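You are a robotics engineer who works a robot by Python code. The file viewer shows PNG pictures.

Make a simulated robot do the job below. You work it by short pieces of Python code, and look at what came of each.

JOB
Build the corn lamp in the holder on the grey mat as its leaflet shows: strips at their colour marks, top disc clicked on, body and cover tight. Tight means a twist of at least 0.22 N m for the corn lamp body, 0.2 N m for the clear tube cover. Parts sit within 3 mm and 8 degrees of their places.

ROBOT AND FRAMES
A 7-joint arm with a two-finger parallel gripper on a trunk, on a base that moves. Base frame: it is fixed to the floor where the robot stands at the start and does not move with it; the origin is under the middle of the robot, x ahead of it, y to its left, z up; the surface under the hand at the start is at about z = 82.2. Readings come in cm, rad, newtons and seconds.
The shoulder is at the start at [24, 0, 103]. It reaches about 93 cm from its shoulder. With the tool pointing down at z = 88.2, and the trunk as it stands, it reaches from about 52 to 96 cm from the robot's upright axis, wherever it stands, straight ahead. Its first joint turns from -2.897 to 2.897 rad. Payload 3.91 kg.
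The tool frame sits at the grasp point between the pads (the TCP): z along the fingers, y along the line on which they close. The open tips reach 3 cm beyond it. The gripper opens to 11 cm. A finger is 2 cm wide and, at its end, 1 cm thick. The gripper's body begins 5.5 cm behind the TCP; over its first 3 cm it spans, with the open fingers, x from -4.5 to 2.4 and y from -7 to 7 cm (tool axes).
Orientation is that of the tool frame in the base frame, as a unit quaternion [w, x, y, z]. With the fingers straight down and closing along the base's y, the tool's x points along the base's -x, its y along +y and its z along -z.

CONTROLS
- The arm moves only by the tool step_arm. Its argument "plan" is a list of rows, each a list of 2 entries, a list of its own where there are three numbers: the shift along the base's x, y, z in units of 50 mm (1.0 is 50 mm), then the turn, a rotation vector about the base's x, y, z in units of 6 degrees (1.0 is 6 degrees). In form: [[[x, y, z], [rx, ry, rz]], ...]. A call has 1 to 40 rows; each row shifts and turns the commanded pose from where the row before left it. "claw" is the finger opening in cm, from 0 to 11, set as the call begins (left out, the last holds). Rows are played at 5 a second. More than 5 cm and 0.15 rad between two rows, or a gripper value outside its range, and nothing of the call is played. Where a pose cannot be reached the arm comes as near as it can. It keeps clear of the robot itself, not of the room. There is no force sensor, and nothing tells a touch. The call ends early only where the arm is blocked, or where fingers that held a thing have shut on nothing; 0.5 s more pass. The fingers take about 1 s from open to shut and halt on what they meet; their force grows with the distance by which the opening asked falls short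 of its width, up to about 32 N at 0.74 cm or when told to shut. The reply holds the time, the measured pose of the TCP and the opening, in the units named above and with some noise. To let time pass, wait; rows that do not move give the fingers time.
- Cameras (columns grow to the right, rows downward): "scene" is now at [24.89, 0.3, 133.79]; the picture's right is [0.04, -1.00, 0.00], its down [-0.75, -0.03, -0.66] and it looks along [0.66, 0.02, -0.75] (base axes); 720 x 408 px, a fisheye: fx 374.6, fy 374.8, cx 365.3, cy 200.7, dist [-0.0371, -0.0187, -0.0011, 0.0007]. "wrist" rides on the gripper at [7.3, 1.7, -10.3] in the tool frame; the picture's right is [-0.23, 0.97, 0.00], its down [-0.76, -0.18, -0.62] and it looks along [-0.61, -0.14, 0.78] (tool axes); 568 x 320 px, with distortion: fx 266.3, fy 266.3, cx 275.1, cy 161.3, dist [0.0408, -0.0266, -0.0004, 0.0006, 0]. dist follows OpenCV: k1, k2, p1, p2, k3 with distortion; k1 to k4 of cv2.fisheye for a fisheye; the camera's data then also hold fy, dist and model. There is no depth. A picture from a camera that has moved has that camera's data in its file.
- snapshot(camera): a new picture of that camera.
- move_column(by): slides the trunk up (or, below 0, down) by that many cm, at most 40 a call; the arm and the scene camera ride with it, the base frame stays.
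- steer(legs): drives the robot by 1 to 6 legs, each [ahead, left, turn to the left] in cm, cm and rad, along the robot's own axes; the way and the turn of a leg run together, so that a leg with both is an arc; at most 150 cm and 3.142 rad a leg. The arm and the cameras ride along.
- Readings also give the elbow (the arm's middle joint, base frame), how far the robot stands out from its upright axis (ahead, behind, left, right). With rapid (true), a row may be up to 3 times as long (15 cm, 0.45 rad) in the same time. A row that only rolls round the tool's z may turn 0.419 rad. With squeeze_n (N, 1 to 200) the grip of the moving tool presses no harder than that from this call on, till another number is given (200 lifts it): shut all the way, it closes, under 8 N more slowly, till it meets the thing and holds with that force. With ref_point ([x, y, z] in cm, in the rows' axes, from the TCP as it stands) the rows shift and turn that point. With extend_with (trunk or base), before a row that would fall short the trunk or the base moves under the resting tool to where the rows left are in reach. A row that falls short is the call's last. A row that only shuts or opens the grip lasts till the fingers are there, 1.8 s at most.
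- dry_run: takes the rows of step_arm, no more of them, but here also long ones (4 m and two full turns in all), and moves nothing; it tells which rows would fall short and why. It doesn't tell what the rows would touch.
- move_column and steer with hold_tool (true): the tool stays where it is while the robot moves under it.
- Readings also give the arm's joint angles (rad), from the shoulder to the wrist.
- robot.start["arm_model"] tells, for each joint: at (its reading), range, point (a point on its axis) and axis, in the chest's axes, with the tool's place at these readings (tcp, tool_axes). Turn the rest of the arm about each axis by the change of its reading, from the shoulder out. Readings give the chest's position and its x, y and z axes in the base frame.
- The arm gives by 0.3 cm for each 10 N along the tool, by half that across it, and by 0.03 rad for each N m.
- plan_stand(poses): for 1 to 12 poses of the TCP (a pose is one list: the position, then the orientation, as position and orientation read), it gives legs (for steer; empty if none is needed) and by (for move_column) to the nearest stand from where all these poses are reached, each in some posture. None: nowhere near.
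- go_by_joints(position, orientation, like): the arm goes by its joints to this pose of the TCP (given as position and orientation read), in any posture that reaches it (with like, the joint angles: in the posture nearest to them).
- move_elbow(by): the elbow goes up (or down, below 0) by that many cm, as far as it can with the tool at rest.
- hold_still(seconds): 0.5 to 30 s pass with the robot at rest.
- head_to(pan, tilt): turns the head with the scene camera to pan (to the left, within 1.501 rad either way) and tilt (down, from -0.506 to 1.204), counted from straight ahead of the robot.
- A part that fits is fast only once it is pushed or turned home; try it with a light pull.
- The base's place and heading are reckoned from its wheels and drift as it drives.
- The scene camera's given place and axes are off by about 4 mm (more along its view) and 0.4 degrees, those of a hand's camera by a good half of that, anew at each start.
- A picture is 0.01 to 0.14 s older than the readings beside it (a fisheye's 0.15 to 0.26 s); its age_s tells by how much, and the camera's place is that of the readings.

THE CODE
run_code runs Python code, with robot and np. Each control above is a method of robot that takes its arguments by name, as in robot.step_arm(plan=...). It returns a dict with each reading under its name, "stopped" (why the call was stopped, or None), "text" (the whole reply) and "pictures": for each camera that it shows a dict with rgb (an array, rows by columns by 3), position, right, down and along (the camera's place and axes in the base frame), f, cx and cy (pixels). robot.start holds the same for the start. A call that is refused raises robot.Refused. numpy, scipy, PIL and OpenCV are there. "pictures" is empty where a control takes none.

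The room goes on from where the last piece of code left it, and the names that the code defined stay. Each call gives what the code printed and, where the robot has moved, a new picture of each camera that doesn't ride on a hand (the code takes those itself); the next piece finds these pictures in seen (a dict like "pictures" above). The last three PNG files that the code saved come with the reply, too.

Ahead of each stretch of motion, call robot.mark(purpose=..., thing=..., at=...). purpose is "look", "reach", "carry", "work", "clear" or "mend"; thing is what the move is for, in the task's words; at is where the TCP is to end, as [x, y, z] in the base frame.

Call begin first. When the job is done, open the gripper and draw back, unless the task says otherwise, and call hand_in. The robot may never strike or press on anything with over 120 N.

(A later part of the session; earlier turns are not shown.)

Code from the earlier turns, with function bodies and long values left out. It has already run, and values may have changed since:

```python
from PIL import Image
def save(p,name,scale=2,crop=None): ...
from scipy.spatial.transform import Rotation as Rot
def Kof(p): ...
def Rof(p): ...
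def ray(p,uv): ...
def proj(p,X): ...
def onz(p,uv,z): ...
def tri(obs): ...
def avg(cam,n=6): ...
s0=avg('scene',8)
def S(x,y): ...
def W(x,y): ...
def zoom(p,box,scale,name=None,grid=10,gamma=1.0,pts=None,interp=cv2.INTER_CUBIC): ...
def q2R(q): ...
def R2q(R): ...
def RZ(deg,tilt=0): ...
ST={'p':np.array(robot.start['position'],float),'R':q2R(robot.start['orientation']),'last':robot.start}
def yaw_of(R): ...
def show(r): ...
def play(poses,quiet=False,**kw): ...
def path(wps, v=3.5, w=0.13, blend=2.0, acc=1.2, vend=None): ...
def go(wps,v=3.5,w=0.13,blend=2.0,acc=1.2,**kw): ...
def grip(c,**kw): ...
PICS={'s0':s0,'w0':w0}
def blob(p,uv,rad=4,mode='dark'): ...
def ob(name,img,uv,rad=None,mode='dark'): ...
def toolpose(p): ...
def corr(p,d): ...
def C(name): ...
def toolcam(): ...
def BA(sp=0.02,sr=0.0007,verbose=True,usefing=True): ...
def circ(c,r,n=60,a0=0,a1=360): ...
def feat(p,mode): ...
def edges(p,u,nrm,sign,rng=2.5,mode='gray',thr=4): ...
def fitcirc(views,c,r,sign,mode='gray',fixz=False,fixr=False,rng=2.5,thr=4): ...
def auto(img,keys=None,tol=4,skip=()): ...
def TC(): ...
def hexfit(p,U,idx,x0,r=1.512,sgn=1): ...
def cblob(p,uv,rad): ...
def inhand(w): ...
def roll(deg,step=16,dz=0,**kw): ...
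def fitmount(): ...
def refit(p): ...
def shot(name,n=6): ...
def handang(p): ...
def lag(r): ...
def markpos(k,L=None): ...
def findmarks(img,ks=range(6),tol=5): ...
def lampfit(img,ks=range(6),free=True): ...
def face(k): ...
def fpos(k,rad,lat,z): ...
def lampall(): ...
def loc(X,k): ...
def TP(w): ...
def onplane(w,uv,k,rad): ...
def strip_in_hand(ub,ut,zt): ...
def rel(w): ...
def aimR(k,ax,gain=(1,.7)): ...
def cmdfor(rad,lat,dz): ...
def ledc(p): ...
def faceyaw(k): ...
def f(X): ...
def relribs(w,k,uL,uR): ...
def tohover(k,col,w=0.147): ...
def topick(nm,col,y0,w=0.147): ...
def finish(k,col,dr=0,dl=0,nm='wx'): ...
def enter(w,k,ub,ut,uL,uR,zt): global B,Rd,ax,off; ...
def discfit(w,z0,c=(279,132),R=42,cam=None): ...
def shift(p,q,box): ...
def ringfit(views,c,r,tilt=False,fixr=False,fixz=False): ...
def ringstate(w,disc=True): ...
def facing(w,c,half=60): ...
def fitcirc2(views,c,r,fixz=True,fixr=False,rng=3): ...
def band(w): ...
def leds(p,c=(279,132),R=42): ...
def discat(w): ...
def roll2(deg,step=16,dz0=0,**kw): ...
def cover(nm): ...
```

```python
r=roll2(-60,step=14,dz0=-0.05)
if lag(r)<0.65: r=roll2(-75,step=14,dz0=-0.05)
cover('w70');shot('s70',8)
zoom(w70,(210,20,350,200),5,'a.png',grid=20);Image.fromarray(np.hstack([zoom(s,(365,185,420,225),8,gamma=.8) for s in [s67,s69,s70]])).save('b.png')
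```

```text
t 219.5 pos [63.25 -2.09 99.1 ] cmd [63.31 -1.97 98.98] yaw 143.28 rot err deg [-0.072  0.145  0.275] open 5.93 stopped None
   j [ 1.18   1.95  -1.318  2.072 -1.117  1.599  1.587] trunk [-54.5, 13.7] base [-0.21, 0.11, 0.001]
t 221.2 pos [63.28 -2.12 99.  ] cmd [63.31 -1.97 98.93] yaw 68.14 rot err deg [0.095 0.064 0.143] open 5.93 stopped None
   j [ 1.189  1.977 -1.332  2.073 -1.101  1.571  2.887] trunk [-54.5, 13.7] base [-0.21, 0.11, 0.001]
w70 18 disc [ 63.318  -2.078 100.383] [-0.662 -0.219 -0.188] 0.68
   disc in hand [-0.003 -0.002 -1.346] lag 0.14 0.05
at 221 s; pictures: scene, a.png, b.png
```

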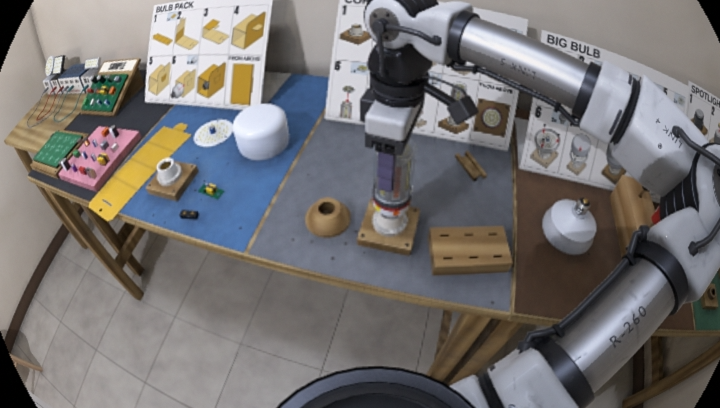

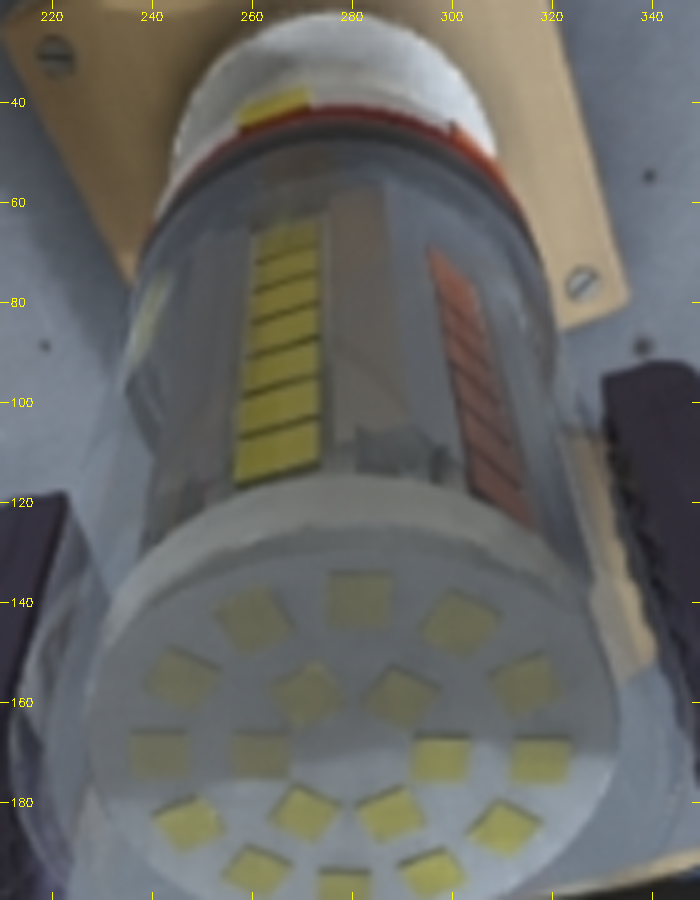

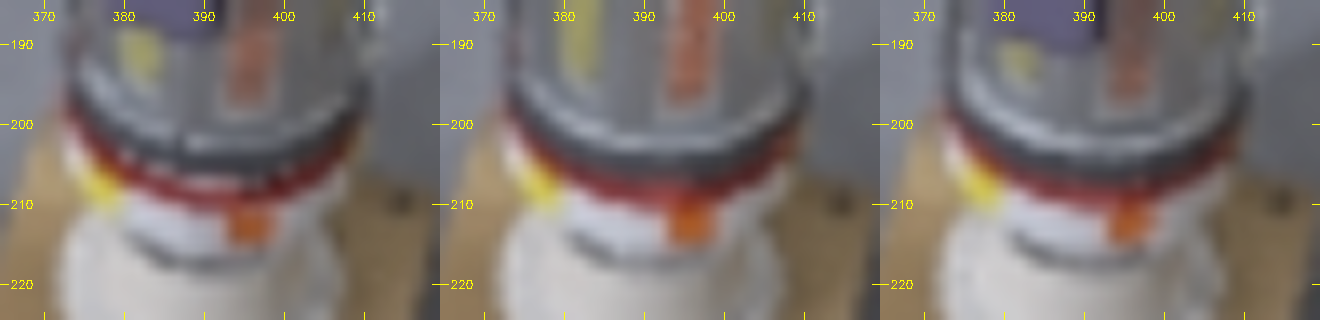

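```python
robot.mark(purpose='work',thing='clear tube cover',at=[63.31,-2.0,98.9])
grip(7.4,quiet=True)
roll2(180,step=22,quiet=True)
grip(0,squeeze_n=12)
cover('w71')
r=roll2(-62,step=12,dz0=-0.05)
cover('w72');shot('s72',8)
zoom(w72,(210,20,350,200),5,'a.png',grid=20);Image.fromarray(np.hstack([zoom(s,(365,185,420,225),8,gamma=.8) for s in [s69,s70,s72]])).save('b.png')
```

```text
t 226.5 pos [63.3  -1.95 98.95] cmd [63.31 -1.97 98.93] yaw -111.60 rot err deg [-0.064  0.095  0.397] open 5.92 stopped None
   j [ 1.138  1.812 -1.25   2.073 -1.201  1.726 -0.19 ] trunk [-54.5, 13.7] base [-0.21, 0.11, 0.001]
w71 16 disc [ 63.321  -2.004 100.386] [ 0.925 -0.851 -0.485] 5.84
   disc in hand [-0.019 -0.016 -1.433] lag 0.4 0.33
t 228.3 pos [63.3  -1.95 98.93] cmd [63.31 -1.97 98.88] yaw -173.00 rot err deg [ 0.006 -0.114  0.995] open 5.89 stopped None
   j [ 1.176  1.923 -1.307  2.077 -1.138  1.616  0.836] trunk [-54.5, 13.7] base [-0.21, 0.11, 0.001]
w72 18 disc [ 63.279  -2.002 100.382] [ 0.118  0.178 -0.028] 0.42
   disc in hand [-0.06  -0.002 -1.456] lag 1.0 0.92
at 228 s; pictures: scene, a.png, b.png
```

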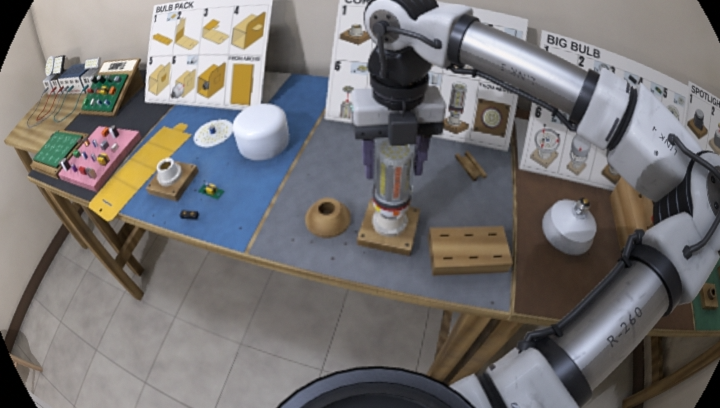

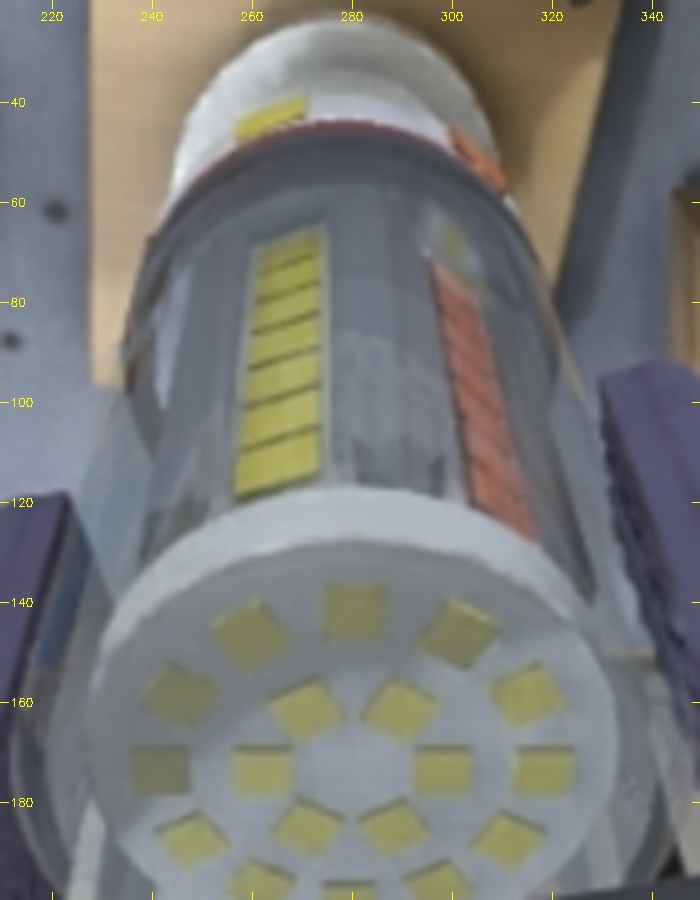

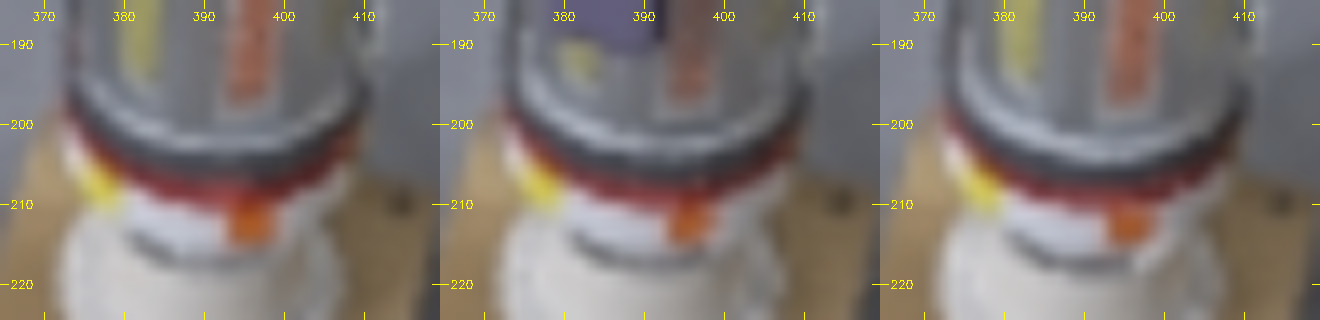

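```python
r=roll2(-15,step=6)
cover('w73')
assert lag(r)>0.6
robot.mark(purpose='clear',thing='clear tube cover',at=[63.3,-2.0,107])
grip(8.5,squeeze_n=200)
cover('w74');shot('s74',8)
def discang(w):
    c=proj(C(w),[63.31,-2.03,100.4]);U=leds(PICS[w],c,48);U=U[U[:,1]<192];tc=TC();X=onz(tc,U,-1.45);P,R=TP(w);D=R.inv().apply(discat(w)-P);d=X-D;return np.degrees(np.angle((np.exp(12j*np.arctan2(d[:,1],d[:,0]))*np.linalg.norm(d,axis=1)**2).mean())/12)
print(discang('w73'),discang('w74'))
```

```text
t 229.5 pos [63.32 -1.96 98.96] cmd [63.31 -1.97 98.88] yaw 171.62 rot err deg [ 0.105 -0.123  0.625] open 5.89 stopped None
   j [ 1.169  1.897 -1.295  2.079 -1.155  1.639  1.117] trunk [-54.5, 13.7] base [-0.21, 0.11, 0.001]
w73 18 disc [ 63.294  -1.993 100.404] [-0.098  0.098  0.015] 0.34
   disc in hand [-0.049  0.003 -1.457] lag 0.62 0.52
t 230.3 pos [63.32 -1.96 98.96] cmd [63.31 -1.97 98.88] yaw 171.05 rot err deg [-0.018 -0.228  0.053] open 8.46 stopped None
   j [ 1.169  1.899 -1.295  2.077 -1.154  1.637  1.124] trunk [-54.5, 13.7] base [-0.21, 0.11, 0.001]
w74 18 disc [ 63.234  -1.956 100.374] [-0.094  0.227  0.077] 0.23
   disc in hand [-0.096 -0.006 -1.409] lag 0.05 0.06
w73 18 disc [ 63.294  -1.993 100.404] [-0.098  0.098  0.015] 0.34
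w74 18 disc [ 63.234  -1.956 100.374] [-0.094  0.227  0.077] 0.23
-1.9301448754408996 -2.4634812220820304
at 230 s; pictures: scene
```

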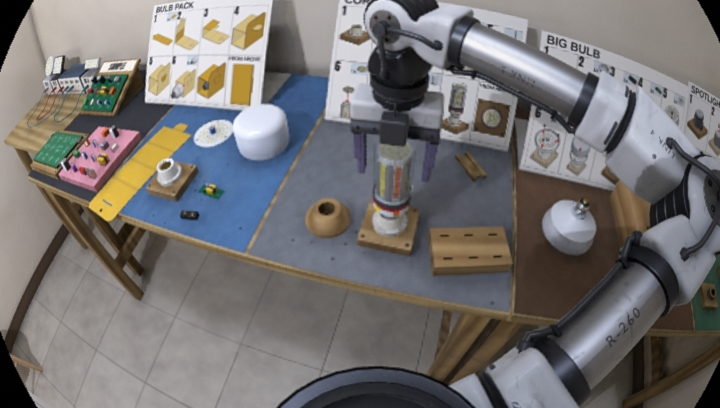

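```python
p=ST['p'].copy()
robot.mark(purpose='clear',thing='corn lamp',at=[58.0,-10.0,111.0])
r=go([(np.r_[p[:2],107.5],None),((58,-10,111),None)],blend=2.0)
shot('w75',8);shot('s75',12)
zoom(s75,(350,115,440,260),7,'a.png',gamma=.85);zoom(w75,(0,0,568,260),2.4,'b.png',grid=50)
Image.fromarray(np.vstack([zoom(s,(0,40,720,310),2,grid=0) for s in [s0,s75]])).save('c.png')
```

```text
t 232.5 pos [ 58.12 -10.04 110.95] cmd [ 58. -10. 111.] yaw 171.05 rot err deg [ 0.096 -0.237  0.053] open 8.46 stopped None
   j [ 1.408  1.953 -0.995  1.979 -0.963  1.888  0.942] trunk [-54.5, 13.7] base [-0.21, 0.11, 0.001]
at 233 s; pictures: scene, a.png, b.png, c.png
```

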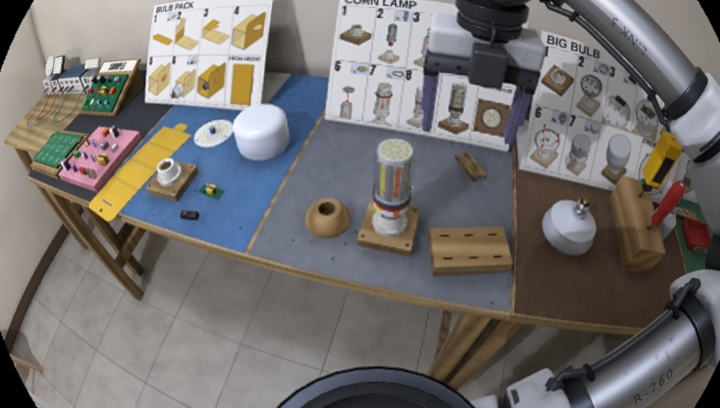

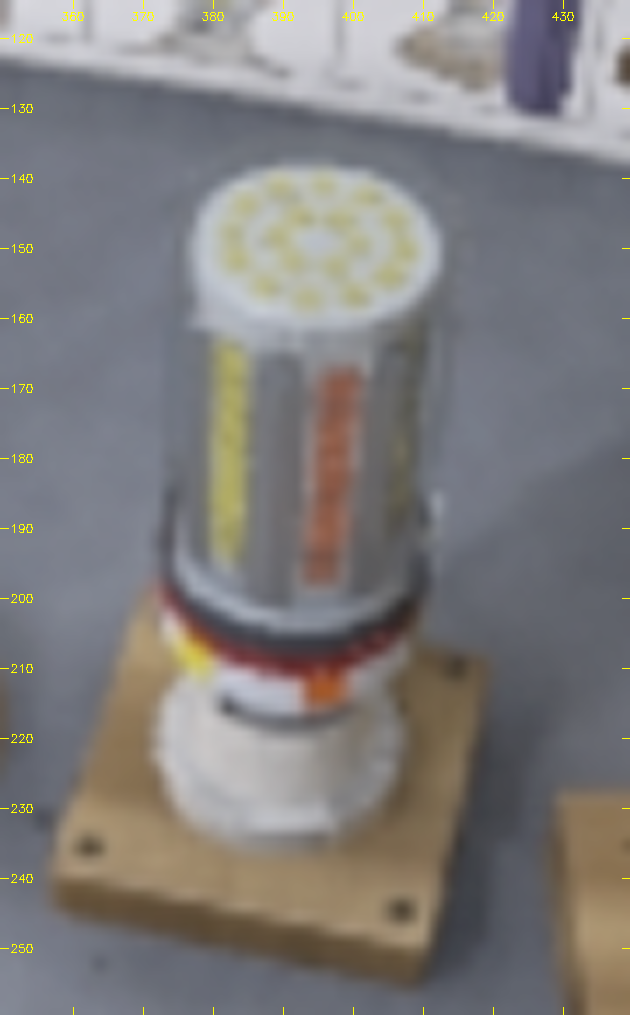

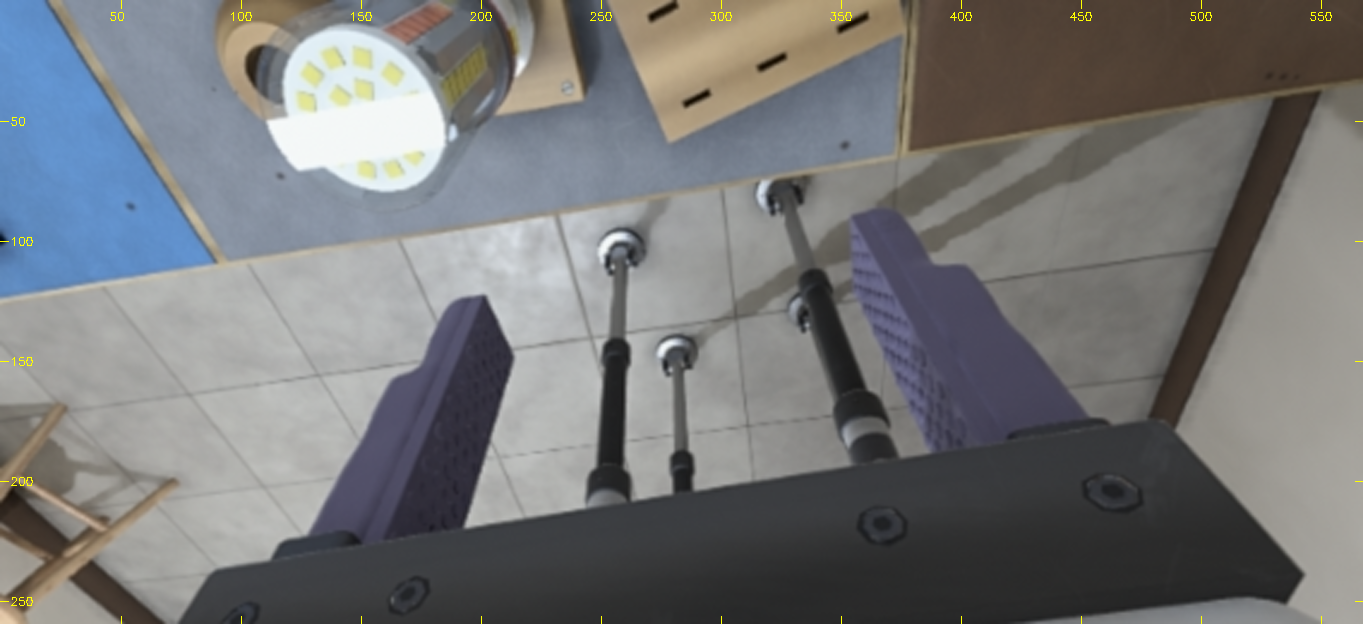

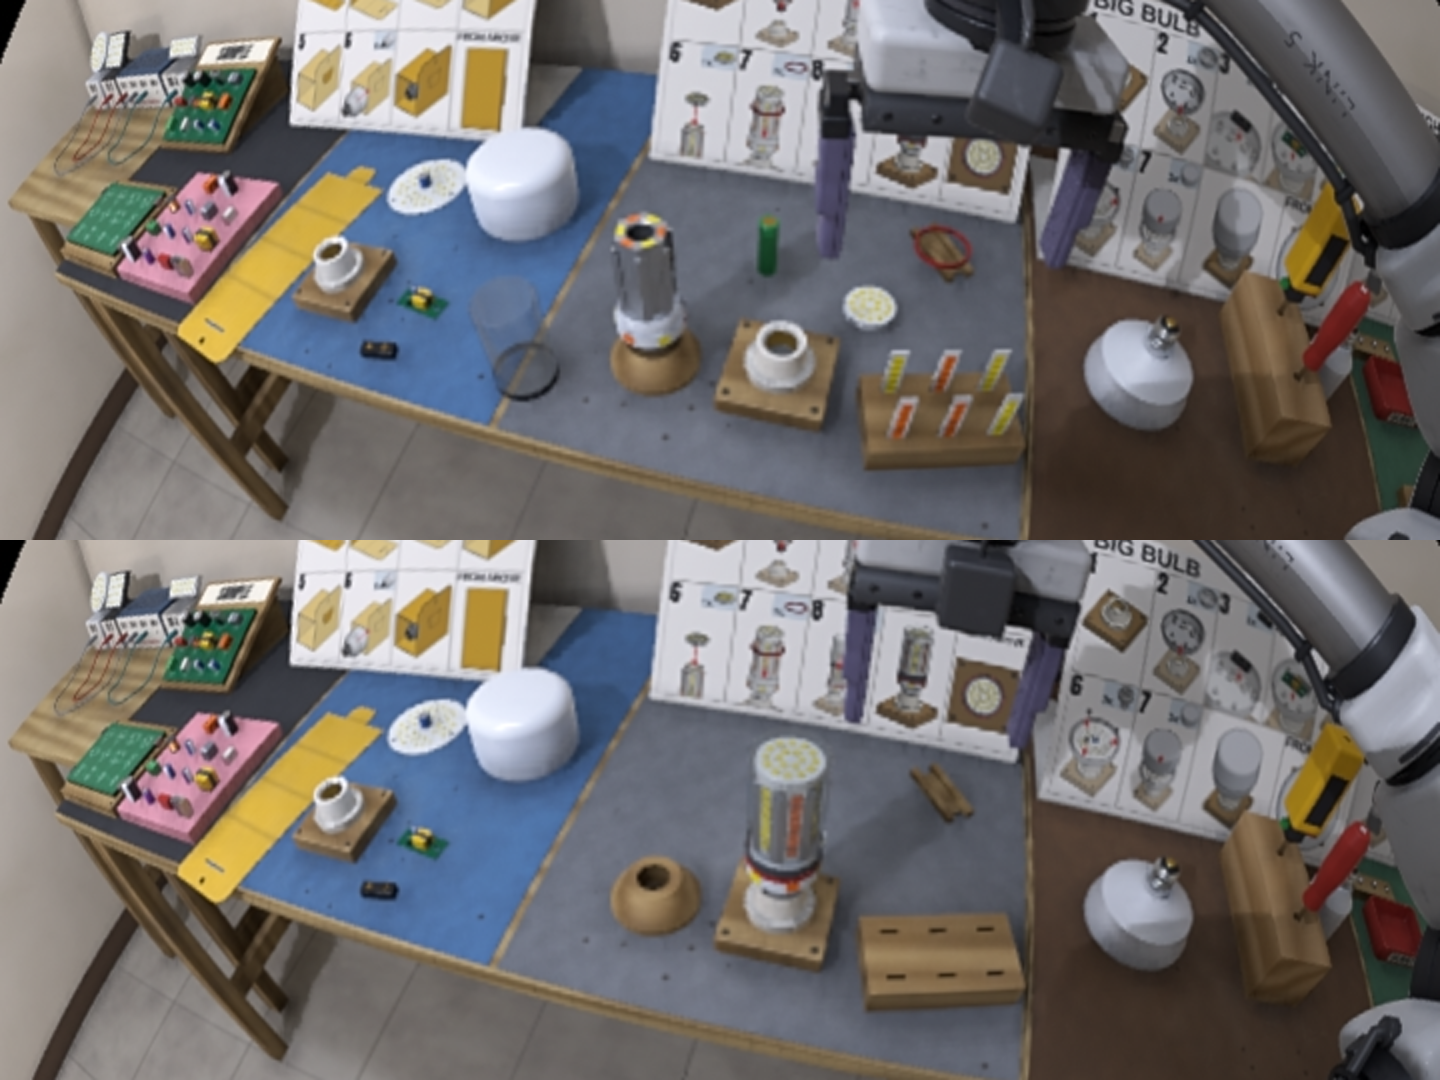

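Request:
hand_in()

```text
Handed in.
```

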